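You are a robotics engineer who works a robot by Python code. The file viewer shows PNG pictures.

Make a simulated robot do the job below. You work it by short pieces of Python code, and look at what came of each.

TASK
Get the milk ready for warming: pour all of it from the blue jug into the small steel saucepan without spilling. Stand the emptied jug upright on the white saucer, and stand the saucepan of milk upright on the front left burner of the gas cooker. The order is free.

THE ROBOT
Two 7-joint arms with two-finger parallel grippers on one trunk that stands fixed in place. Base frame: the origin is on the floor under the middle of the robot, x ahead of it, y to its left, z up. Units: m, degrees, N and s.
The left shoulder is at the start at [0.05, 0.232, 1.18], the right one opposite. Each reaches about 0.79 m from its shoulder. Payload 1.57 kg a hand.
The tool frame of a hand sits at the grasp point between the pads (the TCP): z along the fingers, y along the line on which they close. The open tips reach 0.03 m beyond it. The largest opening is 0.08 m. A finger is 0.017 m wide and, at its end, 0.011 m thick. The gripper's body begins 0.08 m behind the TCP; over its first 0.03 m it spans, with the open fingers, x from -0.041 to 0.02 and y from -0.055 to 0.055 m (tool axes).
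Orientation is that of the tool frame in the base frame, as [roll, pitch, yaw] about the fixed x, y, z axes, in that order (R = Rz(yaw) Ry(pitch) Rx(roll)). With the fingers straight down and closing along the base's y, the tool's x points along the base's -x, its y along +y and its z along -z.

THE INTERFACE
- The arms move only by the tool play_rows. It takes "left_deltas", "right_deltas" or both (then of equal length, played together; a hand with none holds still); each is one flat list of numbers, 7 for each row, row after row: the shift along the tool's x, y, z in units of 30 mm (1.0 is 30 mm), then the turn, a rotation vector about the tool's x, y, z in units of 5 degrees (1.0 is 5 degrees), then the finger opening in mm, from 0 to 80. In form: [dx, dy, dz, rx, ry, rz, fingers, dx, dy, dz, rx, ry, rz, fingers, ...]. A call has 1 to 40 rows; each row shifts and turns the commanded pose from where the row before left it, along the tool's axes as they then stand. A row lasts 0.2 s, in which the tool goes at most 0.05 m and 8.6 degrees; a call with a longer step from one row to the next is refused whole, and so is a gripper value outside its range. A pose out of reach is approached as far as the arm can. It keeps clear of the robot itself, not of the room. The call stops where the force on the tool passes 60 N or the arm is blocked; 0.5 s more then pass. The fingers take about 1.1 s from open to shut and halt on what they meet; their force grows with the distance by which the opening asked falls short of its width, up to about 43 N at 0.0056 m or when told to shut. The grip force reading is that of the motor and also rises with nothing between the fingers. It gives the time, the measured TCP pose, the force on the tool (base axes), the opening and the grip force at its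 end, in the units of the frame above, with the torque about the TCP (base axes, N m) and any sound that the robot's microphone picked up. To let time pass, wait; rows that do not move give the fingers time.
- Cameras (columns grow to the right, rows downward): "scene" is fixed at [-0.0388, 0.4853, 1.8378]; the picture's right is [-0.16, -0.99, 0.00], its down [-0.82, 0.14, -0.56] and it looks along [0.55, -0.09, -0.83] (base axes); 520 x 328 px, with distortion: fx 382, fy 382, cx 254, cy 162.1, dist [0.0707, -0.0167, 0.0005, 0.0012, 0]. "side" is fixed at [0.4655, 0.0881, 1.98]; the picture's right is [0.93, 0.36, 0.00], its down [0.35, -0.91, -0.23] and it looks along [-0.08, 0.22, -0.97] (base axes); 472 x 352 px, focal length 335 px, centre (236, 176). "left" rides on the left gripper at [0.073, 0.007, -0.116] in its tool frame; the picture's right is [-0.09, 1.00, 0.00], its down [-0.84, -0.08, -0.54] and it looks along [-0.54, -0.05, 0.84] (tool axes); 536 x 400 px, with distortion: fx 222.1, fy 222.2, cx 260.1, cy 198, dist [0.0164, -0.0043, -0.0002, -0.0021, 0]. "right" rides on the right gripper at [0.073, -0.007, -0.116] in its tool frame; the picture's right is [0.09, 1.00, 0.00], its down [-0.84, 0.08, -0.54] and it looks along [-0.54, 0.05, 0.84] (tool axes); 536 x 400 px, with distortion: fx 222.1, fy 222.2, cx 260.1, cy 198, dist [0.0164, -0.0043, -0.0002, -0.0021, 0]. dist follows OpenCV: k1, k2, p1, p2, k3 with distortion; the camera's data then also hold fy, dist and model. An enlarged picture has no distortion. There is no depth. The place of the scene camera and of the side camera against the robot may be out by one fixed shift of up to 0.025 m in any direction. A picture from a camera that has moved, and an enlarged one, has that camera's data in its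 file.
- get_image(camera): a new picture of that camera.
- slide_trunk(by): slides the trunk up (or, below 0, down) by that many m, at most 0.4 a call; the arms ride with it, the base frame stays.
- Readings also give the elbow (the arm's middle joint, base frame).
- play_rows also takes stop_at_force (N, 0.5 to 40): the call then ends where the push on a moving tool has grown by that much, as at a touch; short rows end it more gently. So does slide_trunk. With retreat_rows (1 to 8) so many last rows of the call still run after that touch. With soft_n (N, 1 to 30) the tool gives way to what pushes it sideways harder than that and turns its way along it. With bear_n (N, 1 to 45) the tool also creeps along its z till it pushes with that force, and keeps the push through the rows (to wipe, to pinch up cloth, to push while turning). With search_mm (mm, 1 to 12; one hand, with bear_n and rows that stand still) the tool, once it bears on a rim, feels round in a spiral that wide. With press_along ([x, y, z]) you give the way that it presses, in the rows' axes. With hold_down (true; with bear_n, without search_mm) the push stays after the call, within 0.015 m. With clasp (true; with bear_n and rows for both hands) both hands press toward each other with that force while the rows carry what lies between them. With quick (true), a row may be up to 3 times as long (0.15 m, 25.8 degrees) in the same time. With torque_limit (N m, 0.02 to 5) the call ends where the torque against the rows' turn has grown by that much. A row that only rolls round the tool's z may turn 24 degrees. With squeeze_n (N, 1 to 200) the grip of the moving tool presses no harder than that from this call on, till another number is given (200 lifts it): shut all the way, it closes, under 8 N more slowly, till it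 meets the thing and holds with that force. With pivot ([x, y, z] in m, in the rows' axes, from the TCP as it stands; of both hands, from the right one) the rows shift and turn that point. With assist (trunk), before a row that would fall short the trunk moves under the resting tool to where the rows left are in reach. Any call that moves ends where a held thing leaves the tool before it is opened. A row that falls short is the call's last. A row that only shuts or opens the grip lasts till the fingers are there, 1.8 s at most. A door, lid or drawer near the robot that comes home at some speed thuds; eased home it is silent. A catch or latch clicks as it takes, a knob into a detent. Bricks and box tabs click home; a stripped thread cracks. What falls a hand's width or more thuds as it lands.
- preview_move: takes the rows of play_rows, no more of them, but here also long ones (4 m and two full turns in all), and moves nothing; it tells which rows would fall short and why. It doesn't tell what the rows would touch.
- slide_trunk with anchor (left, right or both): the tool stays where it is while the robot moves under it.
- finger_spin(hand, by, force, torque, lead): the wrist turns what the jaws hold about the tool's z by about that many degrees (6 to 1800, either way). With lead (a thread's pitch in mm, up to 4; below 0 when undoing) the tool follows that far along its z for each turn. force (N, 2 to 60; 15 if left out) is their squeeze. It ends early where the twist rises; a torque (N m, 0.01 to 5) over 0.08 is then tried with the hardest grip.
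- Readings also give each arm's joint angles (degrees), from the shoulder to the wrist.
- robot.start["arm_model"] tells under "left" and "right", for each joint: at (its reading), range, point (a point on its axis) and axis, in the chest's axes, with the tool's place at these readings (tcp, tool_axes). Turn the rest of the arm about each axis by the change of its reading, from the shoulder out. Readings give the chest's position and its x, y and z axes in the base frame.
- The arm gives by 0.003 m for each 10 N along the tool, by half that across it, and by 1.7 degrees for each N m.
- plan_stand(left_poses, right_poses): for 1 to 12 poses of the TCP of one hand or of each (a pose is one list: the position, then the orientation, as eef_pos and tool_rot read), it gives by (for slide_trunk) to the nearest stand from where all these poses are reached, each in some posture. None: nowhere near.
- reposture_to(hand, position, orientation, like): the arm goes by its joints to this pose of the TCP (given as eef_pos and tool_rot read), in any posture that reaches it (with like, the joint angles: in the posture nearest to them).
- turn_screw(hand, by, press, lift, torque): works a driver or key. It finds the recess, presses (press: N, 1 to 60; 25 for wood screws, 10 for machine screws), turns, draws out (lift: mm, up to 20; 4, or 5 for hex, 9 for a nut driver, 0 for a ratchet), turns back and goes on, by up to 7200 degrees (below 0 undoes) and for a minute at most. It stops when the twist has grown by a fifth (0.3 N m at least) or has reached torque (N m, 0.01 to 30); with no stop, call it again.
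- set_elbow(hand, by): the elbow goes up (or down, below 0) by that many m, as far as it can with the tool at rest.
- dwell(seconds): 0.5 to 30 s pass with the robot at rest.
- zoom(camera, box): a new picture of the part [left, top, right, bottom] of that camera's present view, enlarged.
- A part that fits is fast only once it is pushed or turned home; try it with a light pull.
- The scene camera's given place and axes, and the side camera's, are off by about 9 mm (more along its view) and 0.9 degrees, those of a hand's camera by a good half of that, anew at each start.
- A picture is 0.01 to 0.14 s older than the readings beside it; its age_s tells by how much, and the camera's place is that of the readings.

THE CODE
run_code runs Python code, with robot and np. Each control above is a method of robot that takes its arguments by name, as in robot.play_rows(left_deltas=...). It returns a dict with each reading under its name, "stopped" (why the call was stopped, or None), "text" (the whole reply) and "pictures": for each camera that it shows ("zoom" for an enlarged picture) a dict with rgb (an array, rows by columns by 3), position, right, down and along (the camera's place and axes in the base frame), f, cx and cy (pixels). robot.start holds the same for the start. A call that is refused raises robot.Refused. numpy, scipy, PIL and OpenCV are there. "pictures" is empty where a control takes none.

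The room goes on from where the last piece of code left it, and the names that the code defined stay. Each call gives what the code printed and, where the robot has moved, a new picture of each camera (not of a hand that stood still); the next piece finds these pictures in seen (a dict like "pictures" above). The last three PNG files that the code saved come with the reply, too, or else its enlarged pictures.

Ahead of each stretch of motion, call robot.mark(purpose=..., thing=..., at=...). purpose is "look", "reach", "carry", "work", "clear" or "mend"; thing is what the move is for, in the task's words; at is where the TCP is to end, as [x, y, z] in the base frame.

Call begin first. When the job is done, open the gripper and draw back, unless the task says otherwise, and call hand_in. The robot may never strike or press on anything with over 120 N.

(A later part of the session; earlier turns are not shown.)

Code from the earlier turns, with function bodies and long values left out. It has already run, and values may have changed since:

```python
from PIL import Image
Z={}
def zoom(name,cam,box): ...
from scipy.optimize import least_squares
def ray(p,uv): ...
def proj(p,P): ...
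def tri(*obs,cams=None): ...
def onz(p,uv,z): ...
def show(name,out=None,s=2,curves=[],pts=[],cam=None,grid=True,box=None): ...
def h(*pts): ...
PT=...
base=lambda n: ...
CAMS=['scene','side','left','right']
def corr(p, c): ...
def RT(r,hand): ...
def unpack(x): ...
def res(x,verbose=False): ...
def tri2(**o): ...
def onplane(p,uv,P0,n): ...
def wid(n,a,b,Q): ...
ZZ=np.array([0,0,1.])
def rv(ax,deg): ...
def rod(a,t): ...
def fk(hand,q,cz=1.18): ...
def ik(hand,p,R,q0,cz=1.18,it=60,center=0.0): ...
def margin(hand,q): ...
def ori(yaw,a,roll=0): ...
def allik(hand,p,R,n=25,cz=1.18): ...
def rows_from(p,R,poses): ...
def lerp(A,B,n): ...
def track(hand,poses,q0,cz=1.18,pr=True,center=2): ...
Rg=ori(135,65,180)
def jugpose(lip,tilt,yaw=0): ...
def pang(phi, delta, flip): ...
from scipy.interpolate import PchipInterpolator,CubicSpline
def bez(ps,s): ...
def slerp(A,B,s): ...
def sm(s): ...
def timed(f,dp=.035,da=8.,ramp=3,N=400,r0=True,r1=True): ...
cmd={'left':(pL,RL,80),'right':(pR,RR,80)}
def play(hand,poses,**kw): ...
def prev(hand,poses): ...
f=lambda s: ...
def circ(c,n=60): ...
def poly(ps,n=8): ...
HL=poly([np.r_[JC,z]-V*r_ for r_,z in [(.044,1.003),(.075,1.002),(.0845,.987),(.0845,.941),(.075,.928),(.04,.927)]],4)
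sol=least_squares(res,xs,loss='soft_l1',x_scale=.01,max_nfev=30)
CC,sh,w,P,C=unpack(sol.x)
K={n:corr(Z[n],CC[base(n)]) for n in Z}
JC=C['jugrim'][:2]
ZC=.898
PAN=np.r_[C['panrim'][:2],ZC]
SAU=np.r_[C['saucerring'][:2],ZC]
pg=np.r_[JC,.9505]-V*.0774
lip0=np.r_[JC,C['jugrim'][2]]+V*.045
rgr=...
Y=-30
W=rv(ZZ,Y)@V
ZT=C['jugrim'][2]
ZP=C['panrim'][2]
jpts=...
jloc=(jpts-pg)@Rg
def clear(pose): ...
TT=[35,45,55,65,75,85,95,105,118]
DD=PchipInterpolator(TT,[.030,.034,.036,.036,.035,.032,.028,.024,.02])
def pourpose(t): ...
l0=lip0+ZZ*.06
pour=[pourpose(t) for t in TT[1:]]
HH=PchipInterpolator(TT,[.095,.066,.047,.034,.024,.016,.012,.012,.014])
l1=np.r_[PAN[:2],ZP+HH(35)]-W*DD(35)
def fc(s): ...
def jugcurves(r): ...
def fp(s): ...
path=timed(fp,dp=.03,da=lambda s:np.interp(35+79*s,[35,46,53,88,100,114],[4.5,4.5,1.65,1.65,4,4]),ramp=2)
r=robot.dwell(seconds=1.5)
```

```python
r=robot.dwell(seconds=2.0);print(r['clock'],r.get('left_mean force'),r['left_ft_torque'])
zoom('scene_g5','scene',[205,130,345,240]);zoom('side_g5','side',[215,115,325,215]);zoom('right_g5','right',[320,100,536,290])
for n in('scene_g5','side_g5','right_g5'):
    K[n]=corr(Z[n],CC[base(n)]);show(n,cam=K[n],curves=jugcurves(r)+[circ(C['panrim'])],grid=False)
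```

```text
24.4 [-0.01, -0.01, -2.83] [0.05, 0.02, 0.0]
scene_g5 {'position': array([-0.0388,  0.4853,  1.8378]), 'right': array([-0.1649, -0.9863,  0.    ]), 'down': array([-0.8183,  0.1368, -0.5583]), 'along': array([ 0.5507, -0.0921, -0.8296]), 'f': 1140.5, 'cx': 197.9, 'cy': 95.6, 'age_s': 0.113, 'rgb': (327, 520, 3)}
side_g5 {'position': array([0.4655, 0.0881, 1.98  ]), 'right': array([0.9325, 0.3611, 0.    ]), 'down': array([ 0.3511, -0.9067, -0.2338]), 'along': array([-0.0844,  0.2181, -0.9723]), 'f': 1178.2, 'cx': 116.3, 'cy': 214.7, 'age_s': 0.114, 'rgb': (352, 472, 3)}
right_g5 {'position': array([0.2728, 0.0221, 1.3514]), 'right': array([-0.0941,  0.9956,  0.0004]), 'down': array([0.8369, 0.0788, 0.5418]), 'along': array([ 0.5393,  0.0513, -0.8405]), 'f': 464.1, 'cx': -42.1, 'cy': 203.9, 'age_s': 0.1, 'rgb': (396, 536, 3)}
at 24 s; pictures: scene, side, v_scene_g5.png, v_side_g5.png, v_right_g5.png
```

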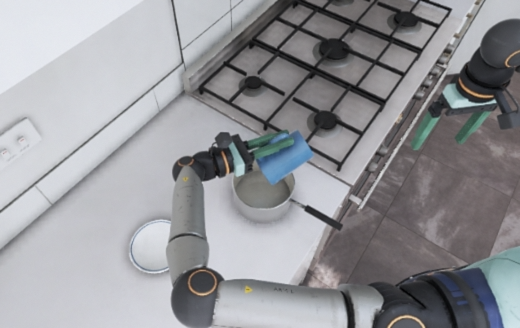

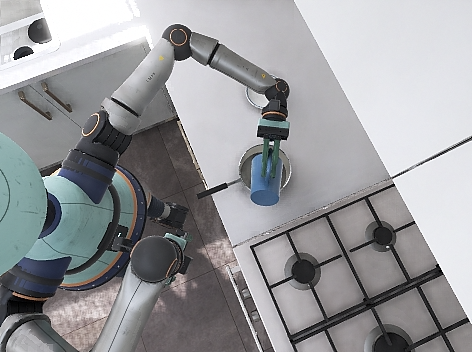

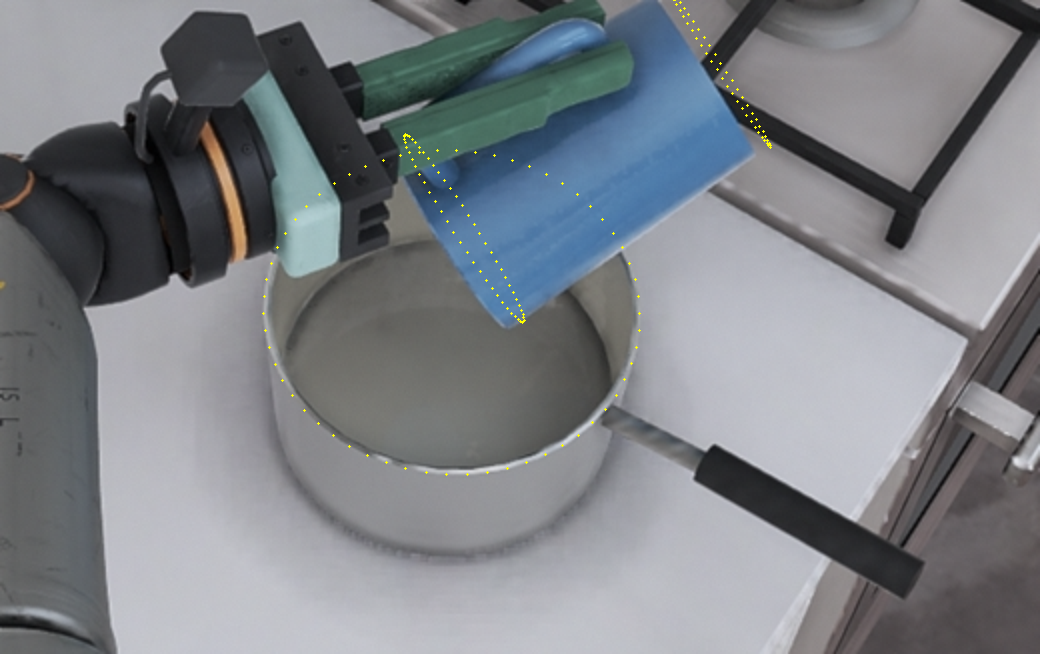

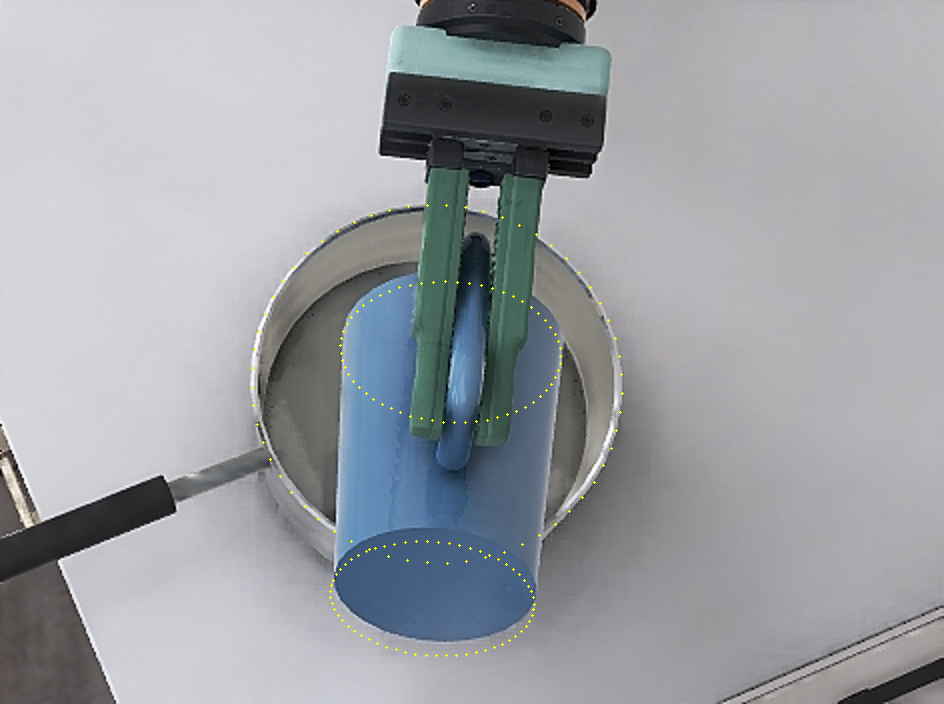

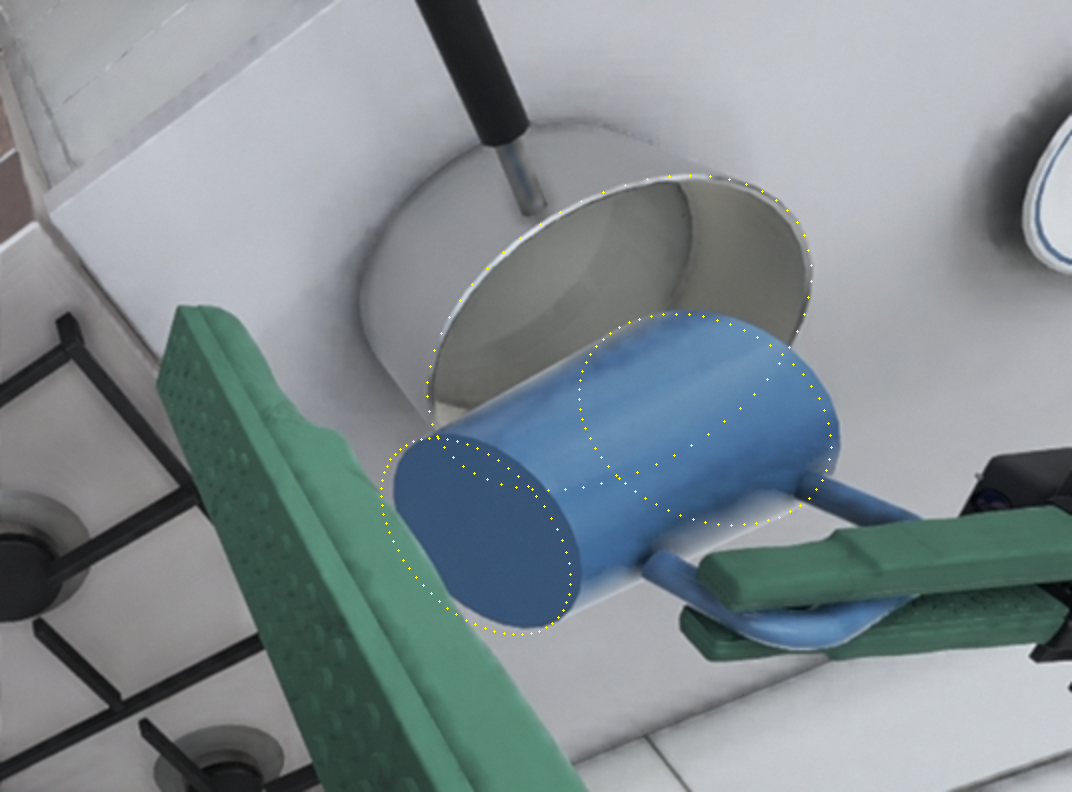

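```python
rpour=r
zoom('left_g5','left',[100,60,440,340])
Image.fromarray(np.hstack([Z[n]['rgb'][120:390,140:370] for n in('left_g1','left_g3','left_g5')])).resize((1380,540),Image.BICUBIC).save('cmp.png')
p,R=RT(r,'left');tips=[p+R@[a*.008,b*.0058,.0295] for a in(-1,1) for b in(-1,1)]
show('right_g5',cam=K['right_g5'],pts=tips,grid=False);show('side_g5',cam=K['side_g5'],pts=tips,grid=False)
HJ=ZT-ZC
la=np.r_[PAN[:2],ZP+HH(114)]-W*DD(114);lb=np.r_[SAU[:2],.922+HJ]+W*.045
def fb(s):
    return jugpose(bez([la,la+ZZ*.06,la+ZZ*.15+W*.03,lb+ZZ*.12-W*.04,lb+ZZ*.05,lb],s),114*(1-np.sin(min(s/.85,1)*np.pi/2)),Y)
path=timed(fb,dp=.03,da=7.5,ramp=3)
for q in path: print(q[0],round(clear(q),3),(jloc@q[1].T+q[0])[:,2].min().round(3),q[0]+q[1]@Rg.T@(lip0-pg),np.degrees(np.arccos(min(1,(q[1]@Rg.T)[2,2]))).round())
print(len(path),prev('left',path))
```

```text
left_g5 {'position': array([0.4166, 0.4274, 1.2094]), 'right': array([-0.9622, -0.2552, -0.0952]), 'down': array([-0.0677,  0.5623, -0.8242]), 'along': array([ 0.2639, -0.7866, -0.5582]), 'f': 315.7, 'cx': 253.0, 'cy': 194.8, 'age_s': 0.123, 'rgb': (396, 536, 3)}
[0.4536 0.3145 1.1365] 0.039 0.998 [0.4493 0.3305 0.9974] 112.0
[0.4561 0.3052 1.141 ] 0.041 1.004 [0.4492 0.3307 1.0035] 108.0
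[0.4597 0.2915 1.147 ] 0.046 1.013 [0.4489 0.3319 1.0133] 102.0
[0.4632 0.278  1.1521] 0.051 1.025 [0.448  0.3345 1.0249] 94.0
[0.4658 0.2673 1.1554] 0.055 1.037 [0.4465 0.3391 1.0367] 87.0
[0.4673 0.26   1.1567] 0.057 1.033 [0.4443 0.3458 1.0486] 80.0
[0.4676 0.2565 1.1562] 0.054 1.029 [0.4412 0.355  1.0603] 72.0
[0.4665 0.2574 1.1538] 0.047 1.026 [0.4371 0.367  1.0718] 65.0
[0.4639 0.263  1.1496] 0.042 1.023 [0.4321 0.3819 1.0828] 58.0
[0.4596 0.2738 1.1437] 0.05 1.021 [0.4258 0.3999 1.0931] 50.0
[0.4536 0.2901 1.1359] 0.059 1.018 [0.4184 0.4214 1.1025] 43.0
[0.4457 0.3122 1.1264] 0.057 1.016 [0.4097 0.4466 1.1107] 36.0
[0.4367 0.3381 1.1159] 0.034 1.014 [0.4004 0.4734 1.1167] 29.0
[0.4277 0.3642 1.1057] 0.038 1.012 [0.3916 0.4987 1.1203] 23.0
[0.4188 0.3903 1.0954] 0.046 1.009 [0.3832 0.5231 1.1219] 18.0
[0.41   0.4164 1.0849] 0.047 1.006 [0.375  0.5469 1.1217] 14.0
[0.4012 0.4423 1.074 ] 0.06 1.002 [0.367  0.5701 1.1198] 10.0
[0.3927 0.4678 1.0623] 0.067 0.997 [0.3592 0.5928 1.1158] 7.0
[0.3843 0.4929 1.0494] 0.082 0.99 [0.3516 0.6151 1.1095] 4.0
[0.3763 0.517  1.0346] 0.098 0.979 [0.3442 0.6367 1.0997] 1.0
[0.3691 0.5388 1.0162] 0.117 0.964 [0.3375 0.6571 1.0842] 0.0
[0.3649 0.5519 0.9955] 0.129 0.943 [0.3333 0.6701 1.0635] 0.0
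[0.364  0.5551 0.9804] 0.133 0.928 [0.3323 0.6733 1.0484] 0.0
[0.3639 0.5553 0.9745] 0.133 0.922 [0.3322 0.6736 1.0425] 0.0
24 every row is in reach
at 24 s; pictures: scene, side, cmp.png, v_right_g5.png, v_side_g5.png
```

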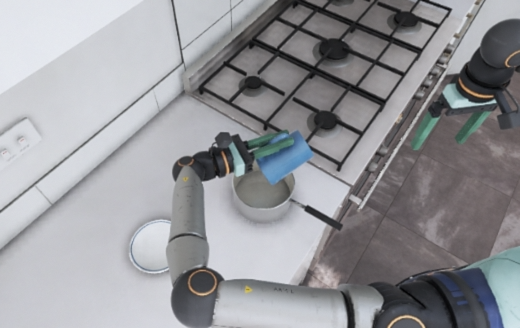

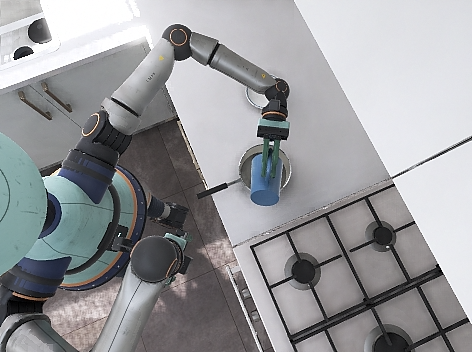

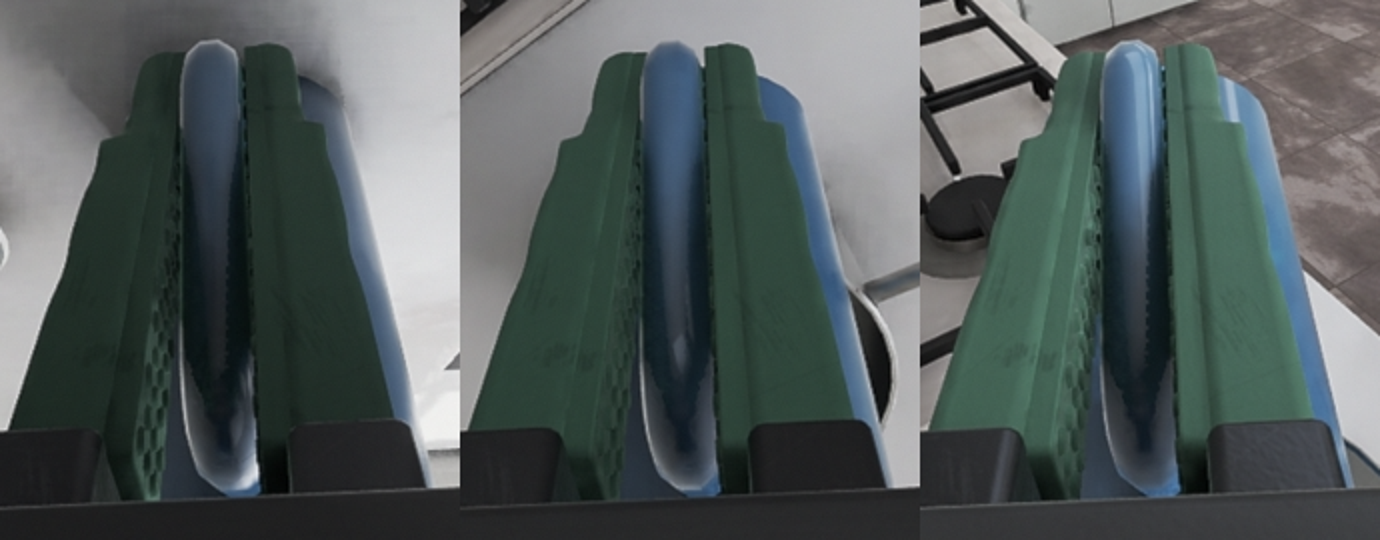

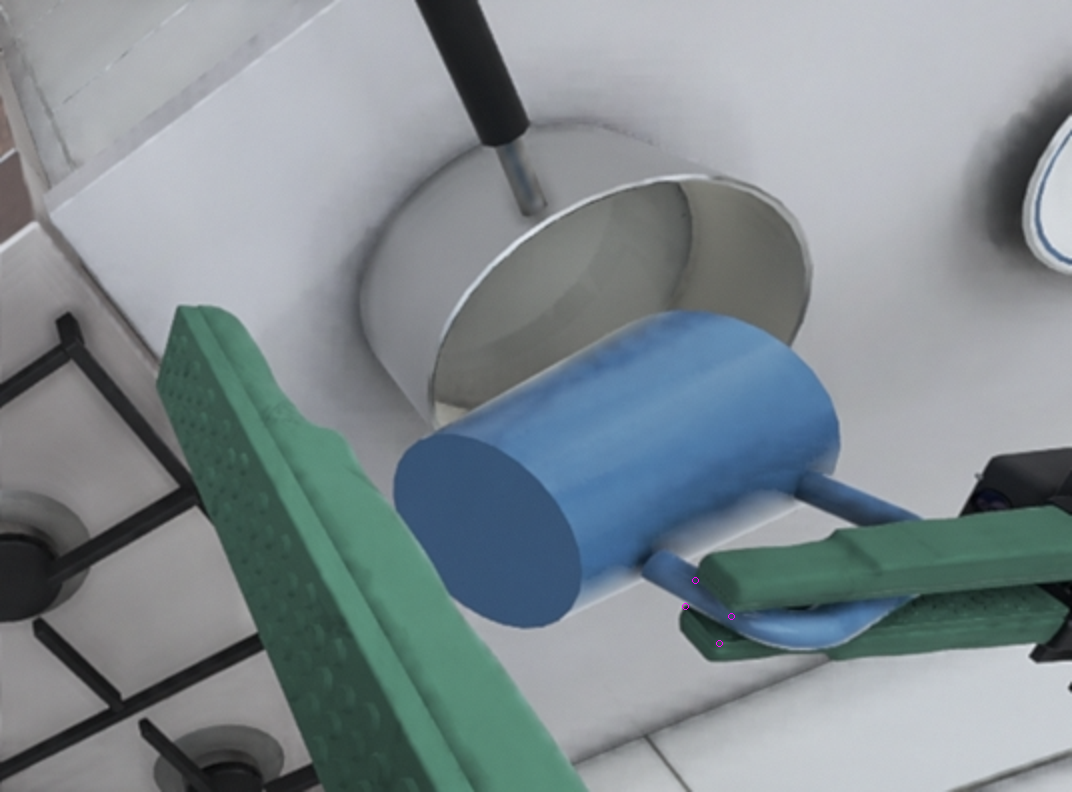

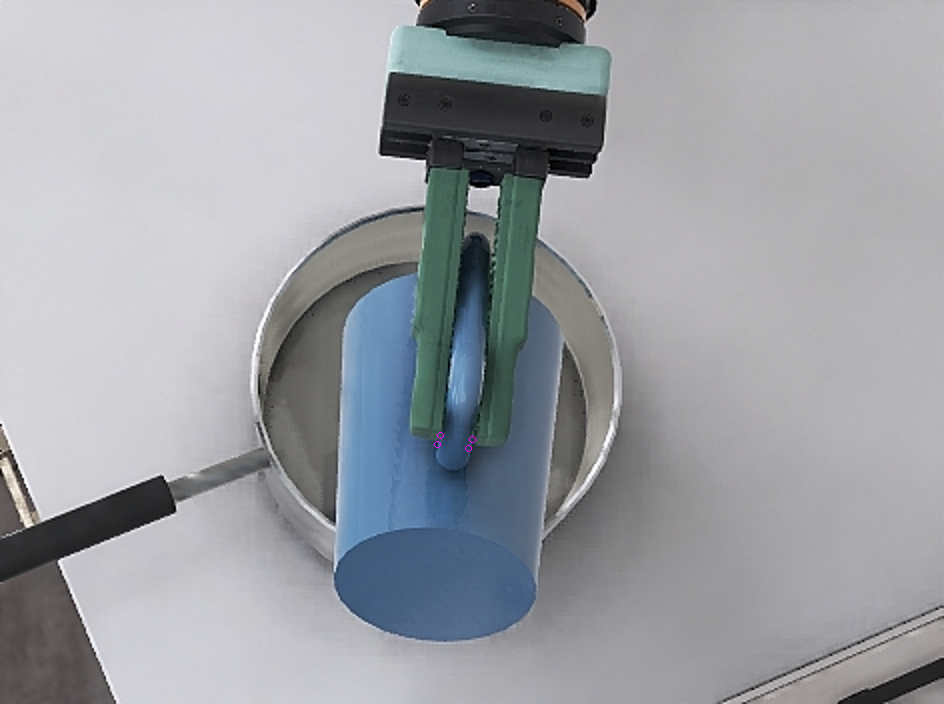

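```python
robot.mark(purpose='carry',thing='emptied blue jug to the white saucer',at=[float(x) for x in path[-1][0]-ZZ*.018])
r=play('left',path)
zoom('scene_s1','scene',[100,185,235,295]);zoom('side_s1','side',[215,45,325,145]);zoom('left_s1','left',[150,90,370,270])
for n in('scene_s1','side_s1','left_s1'):
    K[n]=corr(Z[n],CC[base(n)]);show(n,cam=K[n],curves=jugcurves(r)+[circ(C['saucerring'])],grid=False)
```

```text
clock: 29.6
left_eef_pos: [0.3651, 0.5566, 0.9749]
left_tool_rot: [-179.8, 24.7, -75.2]
left_force: [-0.6, 0.9, -2.5]
left_ft_torque: [-0.14, -0.05, 0.02]
left_opening: 0.0116
left_gripper_force: 42.9
left_joint angles: [-27.3, 123.0, -1.9, 97.2, -85.0, 68.5, -57.6]
left_elbow: [0.1393, 0.4801, 1.3138]
left joints allow a turn about the tool's z of: [110.0, -240.0]
trunk travel left (down, up): [-0.348, 0.094]
chest position: [-0.0001, 0.0015, 1.1788]
err mm [1.2042 1.27   0.4   ] deg [-0.2432 -0.2525 -0.284 ]
scene_s1 {'position': array([-0.0388,  0.4853,  1.8378]), 'right': array([-0.1649, -0.9863,  0.    ]), 'down': array([-0.8183,  0.1368, -0.5583]), 'along': array([ 0.5507, -0.0921, -0.8296]), 'f': 1146.5, 'cx': 517.2, 'cy': -68.1, 'age_s': 0.094, 'rgb': (327, 520, 3)}
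side_s1 {'position': array([0.4655, 0.0881, 1.98  ]), 'right': array([0.9325, 0.3611, 0.    ]), 'down': array([ 0.3511, -0.9067, -0.2338]), 'along': array([-0.0844,  0.2181, -0.9723]), 'f': 1178.2, 'cx': 116.3, 'cy': 461.1, 'age_s': 0.095, 'rgb': (352, 472, 3)}
left_s1 {'position': array([0.3876, 0.4446, 1.0502]), 'right': array([-0.9837, -0.1755,  0.0383]), 'down': array([-0.0624,  0.5338,  0.8433]), 'along': array([-0.1685,  0.8272, -0.536 ]), 'f': 489.9, 'cx': 267.3, 'cy': 237.0, 'age_s': 0.104, 'rgb': (396, 536, 3)}
at 30 s; pictures: scene, left, side, v_scene_s1.png, v_side_s1.png, v_left_s1.png
```

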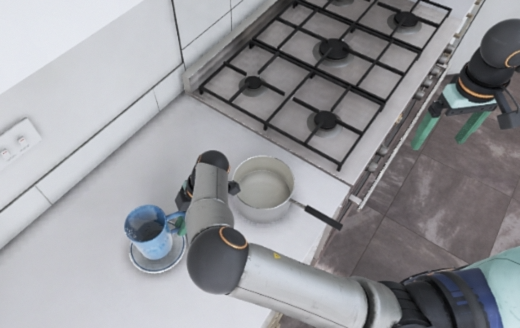

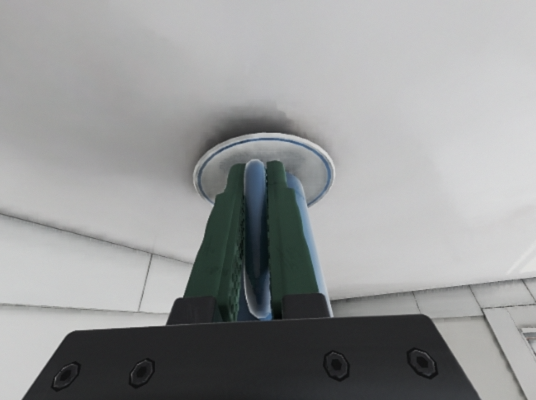

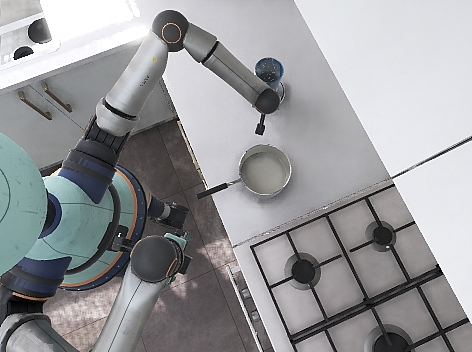

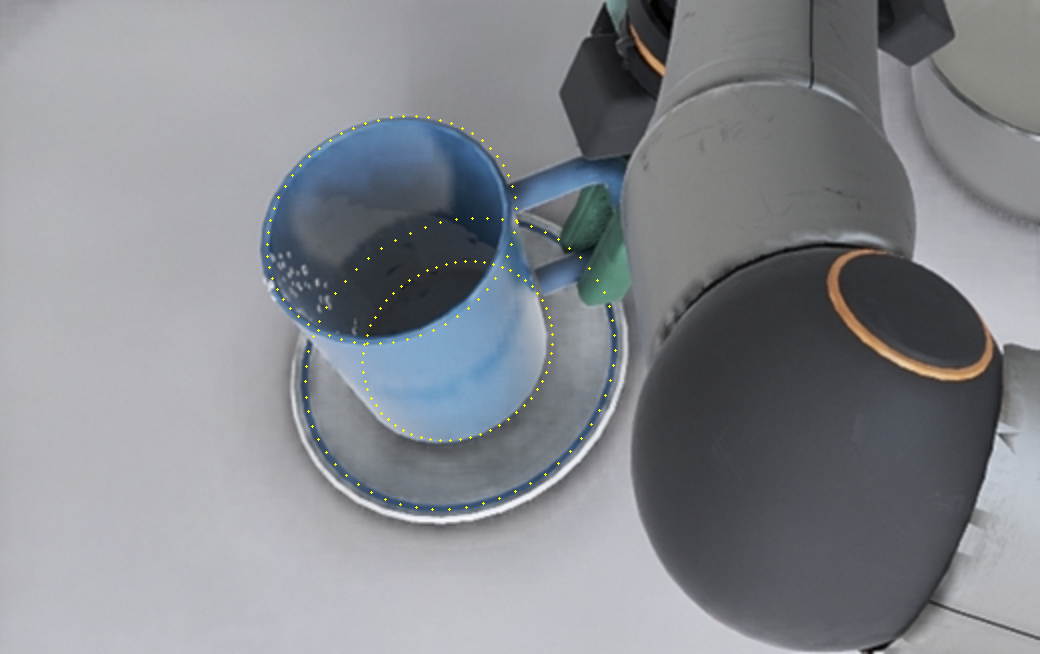

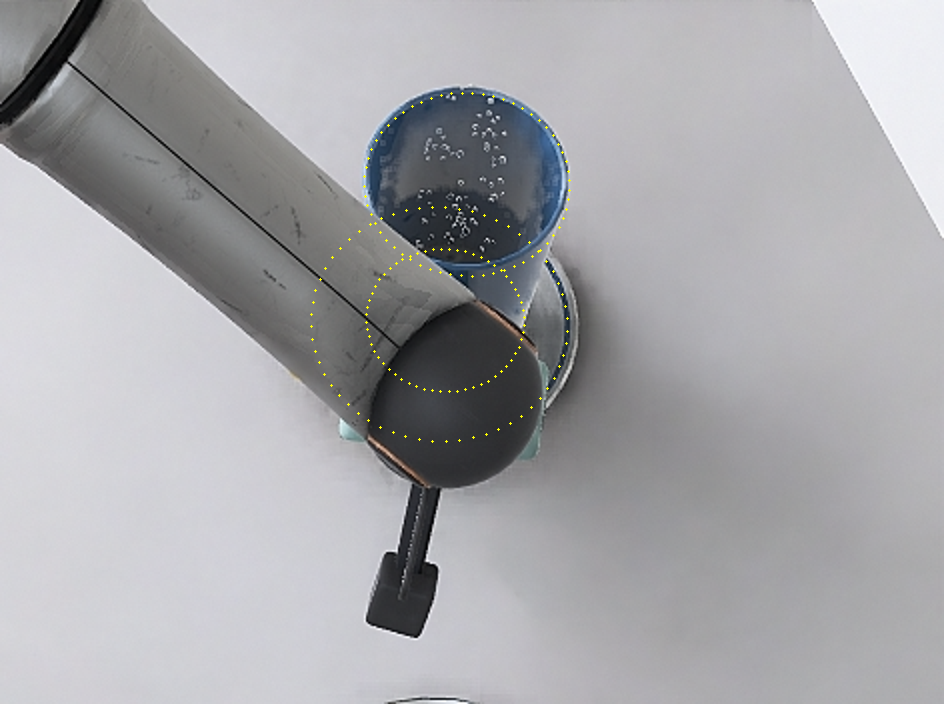

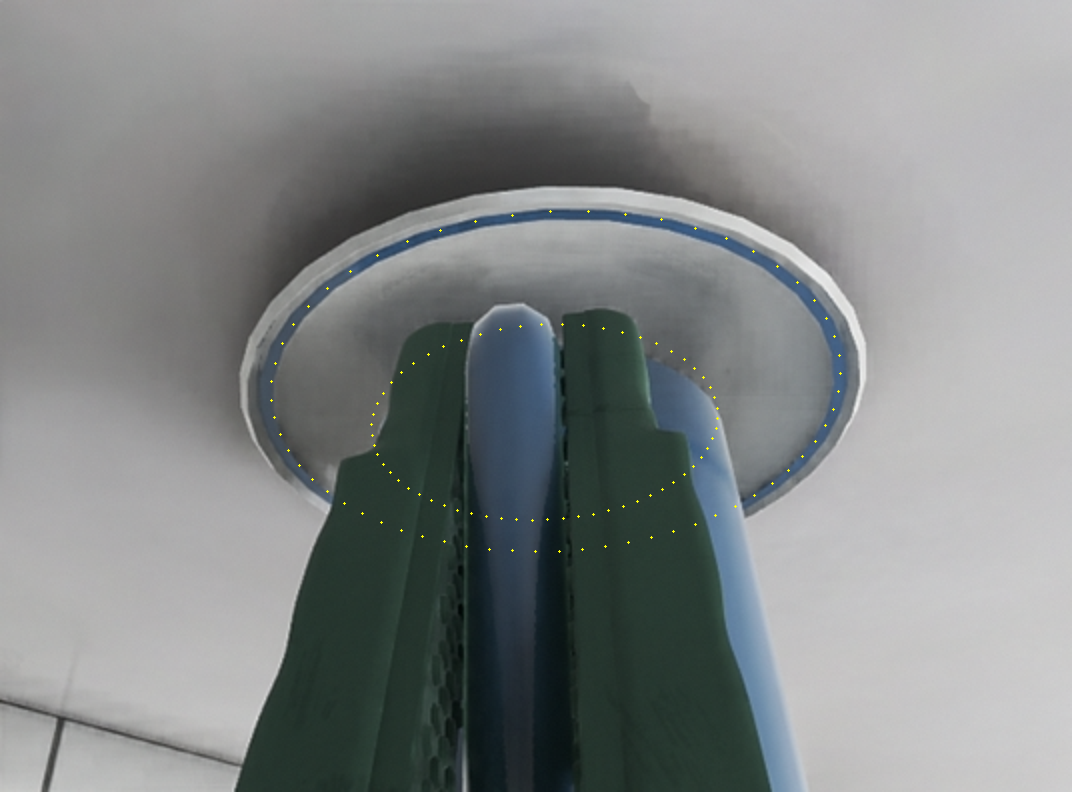

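```python
p0,R0,_=cmd['left']
R1=rv(np.cross(ZZ,W),-.3)@R0
path=[(p0+[-.0012,-.0016,-dz],R1,0) for dz in(.005,.010,.014,.016,.018,.020,.022,.024)]
r=play('left',path,stop_at_force=3.0)
```

```text
clock: 31.7
left_eef_pos: [0.3624, 0.5559, 0.9566]
left_tool_rot: [-180.0, 25.4, -75.2]
left_force: [-0.3, -0.3, -1.7]
left_ft_torque: [-0.09, -0.02, 0.01]
left_opening: 0.0116
left_gripper_force: 43.1
left_joint angles: [-30.9, 122.9, -1.2, 97.6, -86.8, 66.3, -55.0]
left_elbow: [0.1472, 0.48, 1.3061]
left joints allow a turn about the tool's z of: [110.0, -230.0]
trunk travel left (down, up): [-0.348, 0.095]
chest position: [-0.0002, 0.0013, 1.1788]
stopped in row 8 (left hand): the force on the tool changed by as much as was asked; the commanded pose now lies on the row's line, as far along as the tool got
err mm [-0.2958  2.17    6.1   ] deg [ 0.0966  0.0257 -0.2   ]
at 32 s; pictures: scene, left, side
```

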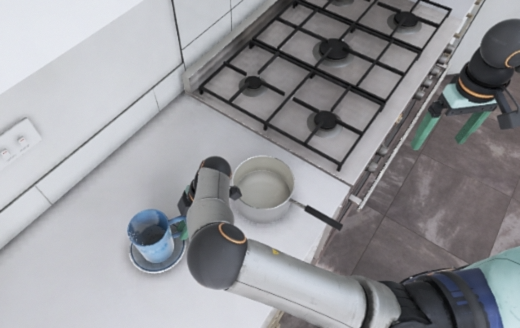

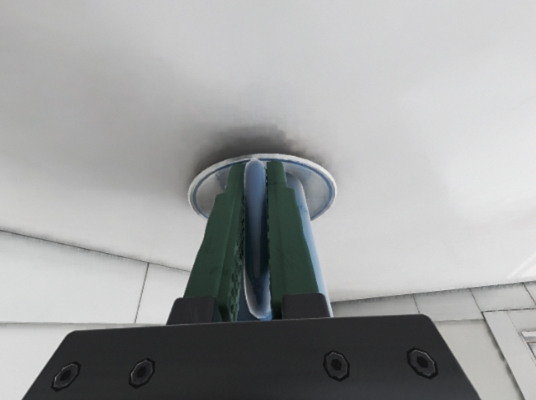

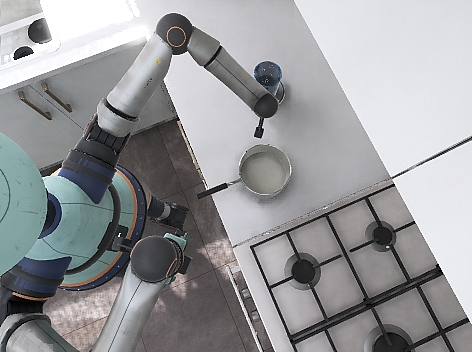

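```python
p0=np.r_[path[-1][0][:2],r['left_eef_pos'][2]];R0=path[-1][1];cmd['left']=(p0,R0,0)
park=np.array([.31,.47,1.16])
robot.mark(purpose='clear',thing='blue jug',at=[float(x) for x in park])
p1=p0-ZZ*.0007
back=timed(lambda s:(bez([p1,p1-R0[:,2]*.09,p1-R0[:,2]*.16,park],s),R0,40+40*sm((s-.4)/.6)),dp=.035,ramp=3)
print(prev('left',back))
r=play('left',[(p1,R0,0),(p1,R0,40)]+back)
zoom('scene_s2','scene',[100,185,235,295]);zoom('side_s2','side',[215,45,325,145]);zoom('left_s2','left',[100,60,370,270])
```

```text
every row is in reach
clock: 34.8
left_eef_pos: [0.3119, 0.4706, 1.1611]
left_tool_rot: [-179.6, 25.4, -74.8]
left_force: [0.0, 0.3, -0.2]
left_ft_torque: [0.02, 0.01, 0.01]
left_opening: 0.0777
left_gripper_force: 0.0
left_joint angles: [3.8, 134.0, 0.8, 110.3, -68.6, 93.2, -58.4]
left_elbow: [0.0562, 0.4473, 1.3854]
left joints allow a turn about the tool's z of: [120.0, -230.0]
trunk travel left (down, up): [-0.348, 0.095]
chest position: [-0.0003, 0.0012, 1.1788]
err mm [1.9 0.6 1.1] deg [ 0.1907 -0.323   0.0287]
scene_s2 {'position': array([-0.0388,  0.4853,  1.8378]), 'right': array([-0.1649, -0.9863,  0.    ]), 'down': array([-0.8183,  0.1368, -0.5583]), 'along': array([ 0.5507, -0.0921, -0.8296]), 'f': 1146.5, 'cx': 517.2, 'cy': -68.1, 'age_s': 0.108, 'rgb': (327, 520, 3)}
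side_s2 {'position': array([0.4655, 0.0881, 1.98  ]), 'right': array([0.9325, 0.3611, 0.    ]), 'down': array([ 0.3511, -0.9067, -0.2338]), 'along': array([-0.0844,  0.2181, -0.9723]), 'f': 1178.2, 'cx': 116.3, 'cy': 461.1, 'age_s': 0.109, 'rgb': (352, 472, 3)}
left_s2 {'position': array([0.3343, 0.358 , 1.2335]), 'right': array([-0.9838, -0.1764,  0.0339]), 'down': array([-0.0649,  0.5246,  0.8489]), 'along': array([-0.1676,  0.8328, -0.5276]), 'f': 420.7, 'cx': 313.8, 'cy': 259.5, 'age_s': 0.117, 'rgb': (396, 536, 3)}
at 35 s; pictures: scene, left, side, scene_s2.png, side_s2.png, left_s2.png
```

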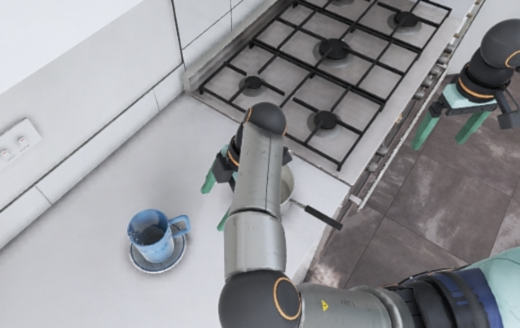

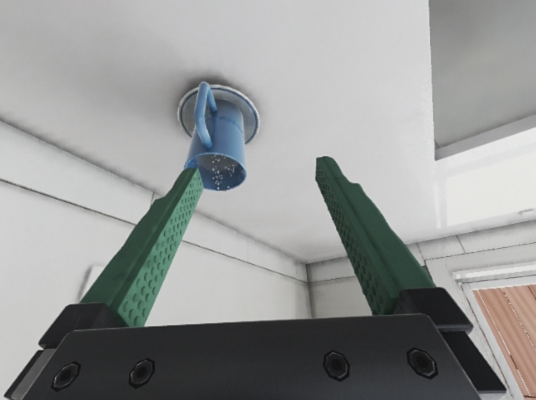

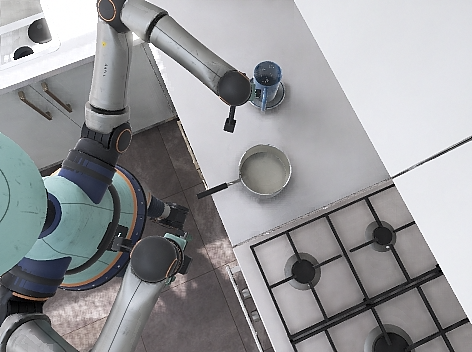

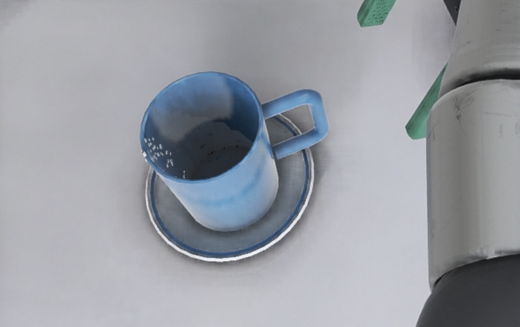

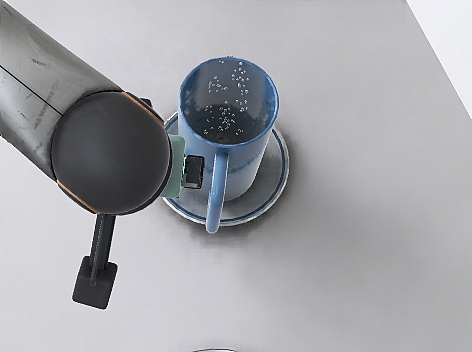

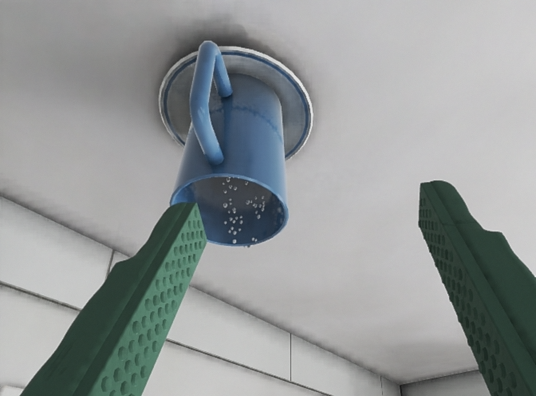

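```python
for n in('left_c2','left_h2','scene_g5'):
    K[n]=corr(Z[n],CC[base(n)]);show(n,cam=K[n],pts=list(P.values()))
```

```text
at 35 s; pictures: v_left_c2.png, v_left_h2.png, v_scene_g5.png
```

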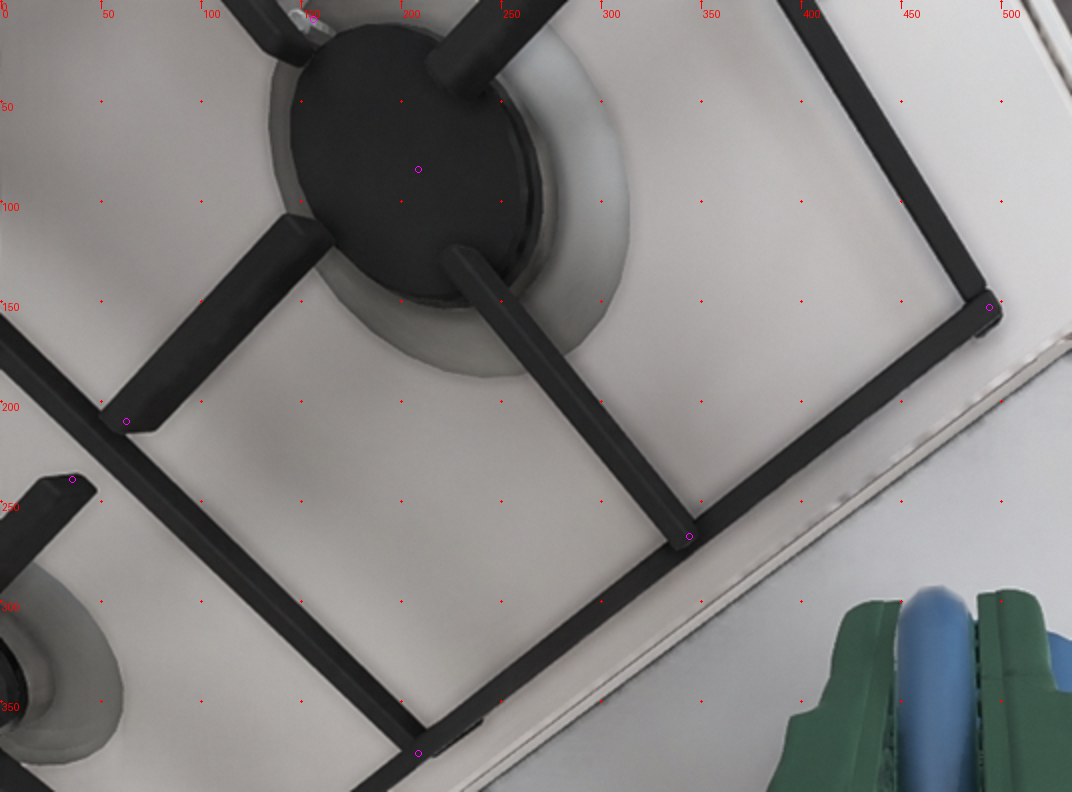

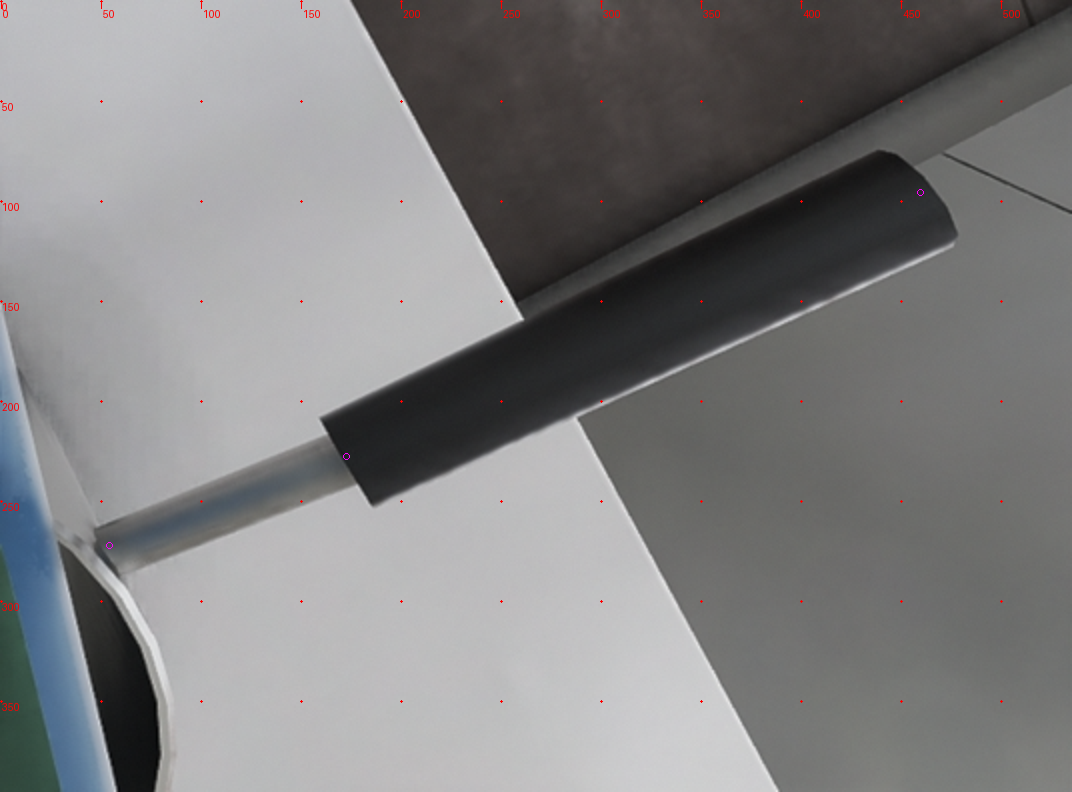

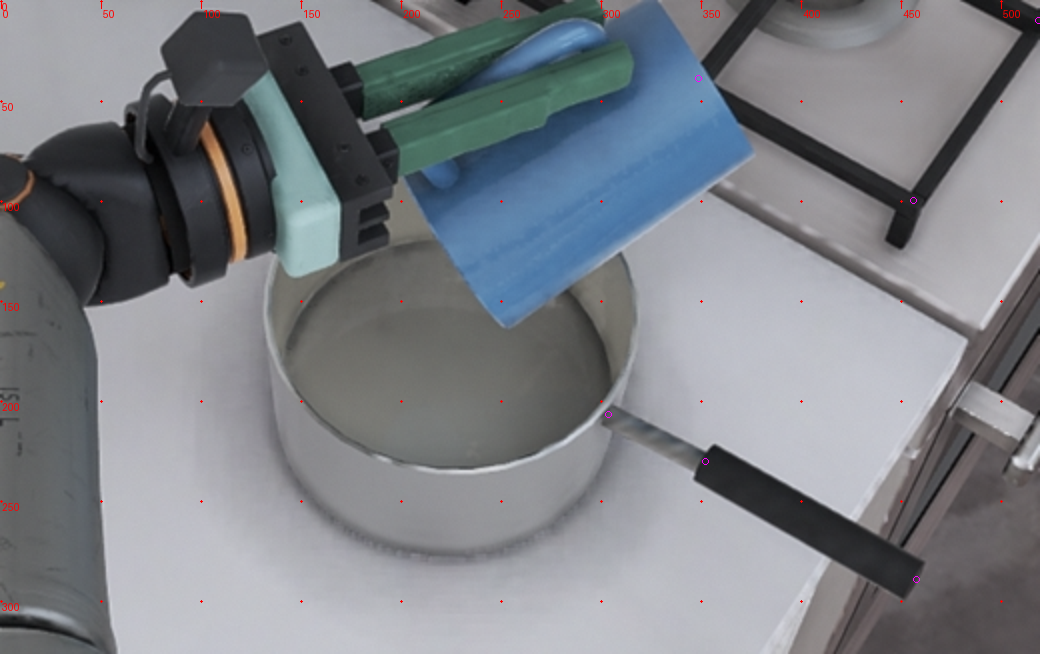

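```python
for k,uv in dict(A=(983,306),B=(683,539),C=(413,751),I=(113,424),J=(58,478),capFL=(408,163),M=(297,20)).items(): PT[k]['left_c2']=uv
for k,uv in dict(ph_end=(918,196),ph_in=(348,461),ph_root=(109,550)).items(): PT[k]['left_h2']=uv
for k,uv in dict(ph_end=(914,580),ph_in=(703,462)).items(): PT[k]['scene_g5']=uv
sol=least_squares(res,sol.x,loss='soft_l1',x_scale=.01,max_nfev=30)
CC,sh,w,P,C=unpack(sol.x);K={n:corr(Z[n],CC[base(n)]) for n in Z}
for c in CAMS: print(c,CC[c][:3],np.degrees(CC[c][3:]))
for k in P: print(k,P[k])
print(C['panrim'],C['panbase'],sol.cost)
zg=np.mean([P[k][2] for k in 'BEGIJ'])
ft=[onz(K['left_c2'],uv,zg) for uv in h((292,218),(455,250),(440,70),(280,55))];print(np.array(ft),np.mean(ft,0))
hx=P['ph_in']-P['ph_end'];hx/=np.linalg.norm(hx);print(hx,np.degrees(np.arcsin(hx[2])))
print(robot.preview_move(right_deltas=[0,0,0,0,0,0,80]).keys())
print(r['right_eef_pos'],r['right_joint angles'])
ph=P['ph_in']-hx*.03
for g in [(0,17,0),(0,17,1),(90,25,1),(90,30,1),(90,25,0),(75,25,0),(75,25,1)]:
    for q in allik('right',ph,pang(*g),14): print(g,q.round(0),round(margin('right',q)),fk('right',q)[2][3],fk('right',q)[2][5])
```

```text
scene [0.0142 0.0141 0.0169] [-0.1217  0.8675 -0.5794]
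side [-0.008   0.0085  0.0081] [-0.0965 -0.2602 -1.1137]
left [ 0.0011 -0.0005  0.0111] [-0.3801 -0.0405 -0.3647]
right [-0.0055 -0.0015  0.0018] [ 0.1407  0.3879 -0.1427]
A [0.4935 0.1222 0.9375]
B [0.5762 0.2053 0.939 ]
C [0.67   0.3013 0.9378]
D [0.7672 0.3991 0.9393]
E [0.5848 0.0316 0.9392]
F [ 0.6859 -0.0685  0.9386]
G [0.773  0.0111 0.9401]
H [0.8636 0.1082 0.9376]
I [0.7517 0.2018 0.9398]
J [0.7731 0.2225 0.9396]
capFL [0.6675 0.1146 0.9206]
capBL [0.8572 0.3078 0.9223]
M [0.6958 0.0845 0.9195]
N [0.883  0.2821 0.9174]
ph_end [0.2884 0.1939 0.988 ]
ph_in [0.3554 0.2615 0.9813]
ph_root [0.3874 0.294  0.9722]
[0.444  0.351  0.983  0.0801] [0.4441 0.3513 0.8989 0.0776] 65.73630131308519
[[0.6896 0.1353 0.9395]
 [0.6445 0.1352 0.9395]
 [0.646  0.0932 0.9395]
 [0.6877 0.0974 0.9395]] [0.667  0.1153 0.9395]
[ 0.7023  0.7084 -0.0702] -4.0257308394006115
dict_keys(['stopped', 'text', 'every row is in reach', 'pictures'])
[0.3466, 0.0284, 1.2367] [118.5, 2.7, -71.5, 77.7, -64.1, 113.3, -94.9]
(0, 17, 0) [  71.  -11. -103.  105.    1.  -74.  -93.] 12 [ 0.3181 -0.1553  1.0834] [0.1962 0.1021 1.0604]
(0, 17, 0) [ 15. -16. -68. 105. 159.  63.  27.] 5 [ 0.1274 -0.1328  0.9131] [0.1962 0.1022 1.0604]
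(0, 17, 1) [ 65. -10. -99. 105.  -2. -74.  80.] 13 [ 0.3077 -0.161   1.055 ] [0.1963 0.1021 1.0604]
(0, 17, 1) [  28.  -12.  -76.  105.  163.   68. -139.] 1 [ 0.1866 -0.1523  0.9308] [0.1962 0.1021 1.0605]
(90, 25, 1) [  10.   -8.  -53.  103. -146.   32. -115.] 15 [ 0.1126 -0.177   0.8969] [0.2654 0.0424 0.9975]
(90, 25, 1) [  83.   -3. -121.  103.  -39.  -46. -142.] 20 [ 0.3395 -0.1974  1.1341] [0.2655 0.0424 0.9975]
(90, 25, 1) [  70.    2. -109.  103.  143.   37.   20.] 21 [ 0.3257 -0.2259  1.0749] [0.2654 0.0424 0.9975]
(90, 30, 1) [  20.   -2.  -59.  101. -138.   28. -111.] 21 [ 0.1591 -0.2042  0.9072] [0.283  0.0371 0.9969]
(90, 30, 1) [ 17.  -4. -56. 101.  44. -31.  63.] 19 [ 0.1447 -0.1947  0.903 ] [0.2829 0.0371 0.9968]
(90, 30, 1) [ 38.   5. -77. 101.  15. -18. 116.] 28 [ 0.2359 -0.241   0.951 ] [0.283  0.0371 0.9968]
(90, 30, 1) [  67.    5. -105.  101.  140.   26.   20.] 24 [ 0.3193 -0.2393  1.0595] [0.2829 0.0371 0.9968]
(90, 25, 0) [   7.  -10.  -51.  103. -144.   35.   59.] 13 [ 0.0971 -0.1651  0.8964] [0.2654 0.0425 0.9976]
(90, 25, 0) [ 55.   6. -95. 103. -28. -28.  -5.] 29 [ 0.2915 -0.2418  1.0106] [0.2654 0.0425 0.9976]
(90, 25, 0) [ 26.   1. -68. 103.  15. -24. -77.] 24 [ 0.1872 -0.2209  0.919 ] [0.2654 0.0425 0.9975]
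(75, 25, 0) [  11.  -10.  -53.  105. -155.   42.   59.] 9 [ 0.1176 -0.1675  0.9001] [0.2642 0.0459 1.0209]
(75, 25, 0) [  97.  -10. -128.  105.  152.   49. -148.] 12 [ 0.3362 -0.1633  1.2016] [0.2642 0.0459 1.0208]
(75, 25, 1) [  14.   -8.  -56.  105. -156.   40. -116.] 8 [ 0.1312 -0.1771  0.9016] [0.2643 0.0459 1.0208]
(75, 25, 1) [ 16.  -6. -58. 105.  23. -39.  68.] 17 [ 0.1417 -0.1841  0.9036] [0.2642 0.0459 1.0208]
(75, 25, 1) [  84.   -2. -116.  105.  155.   41.   12.] 9 [ 0.3407 -0.2032  1.138 ] [0.2642 0.0459 1.0208]
at 35 s; pictures: scene, side
```

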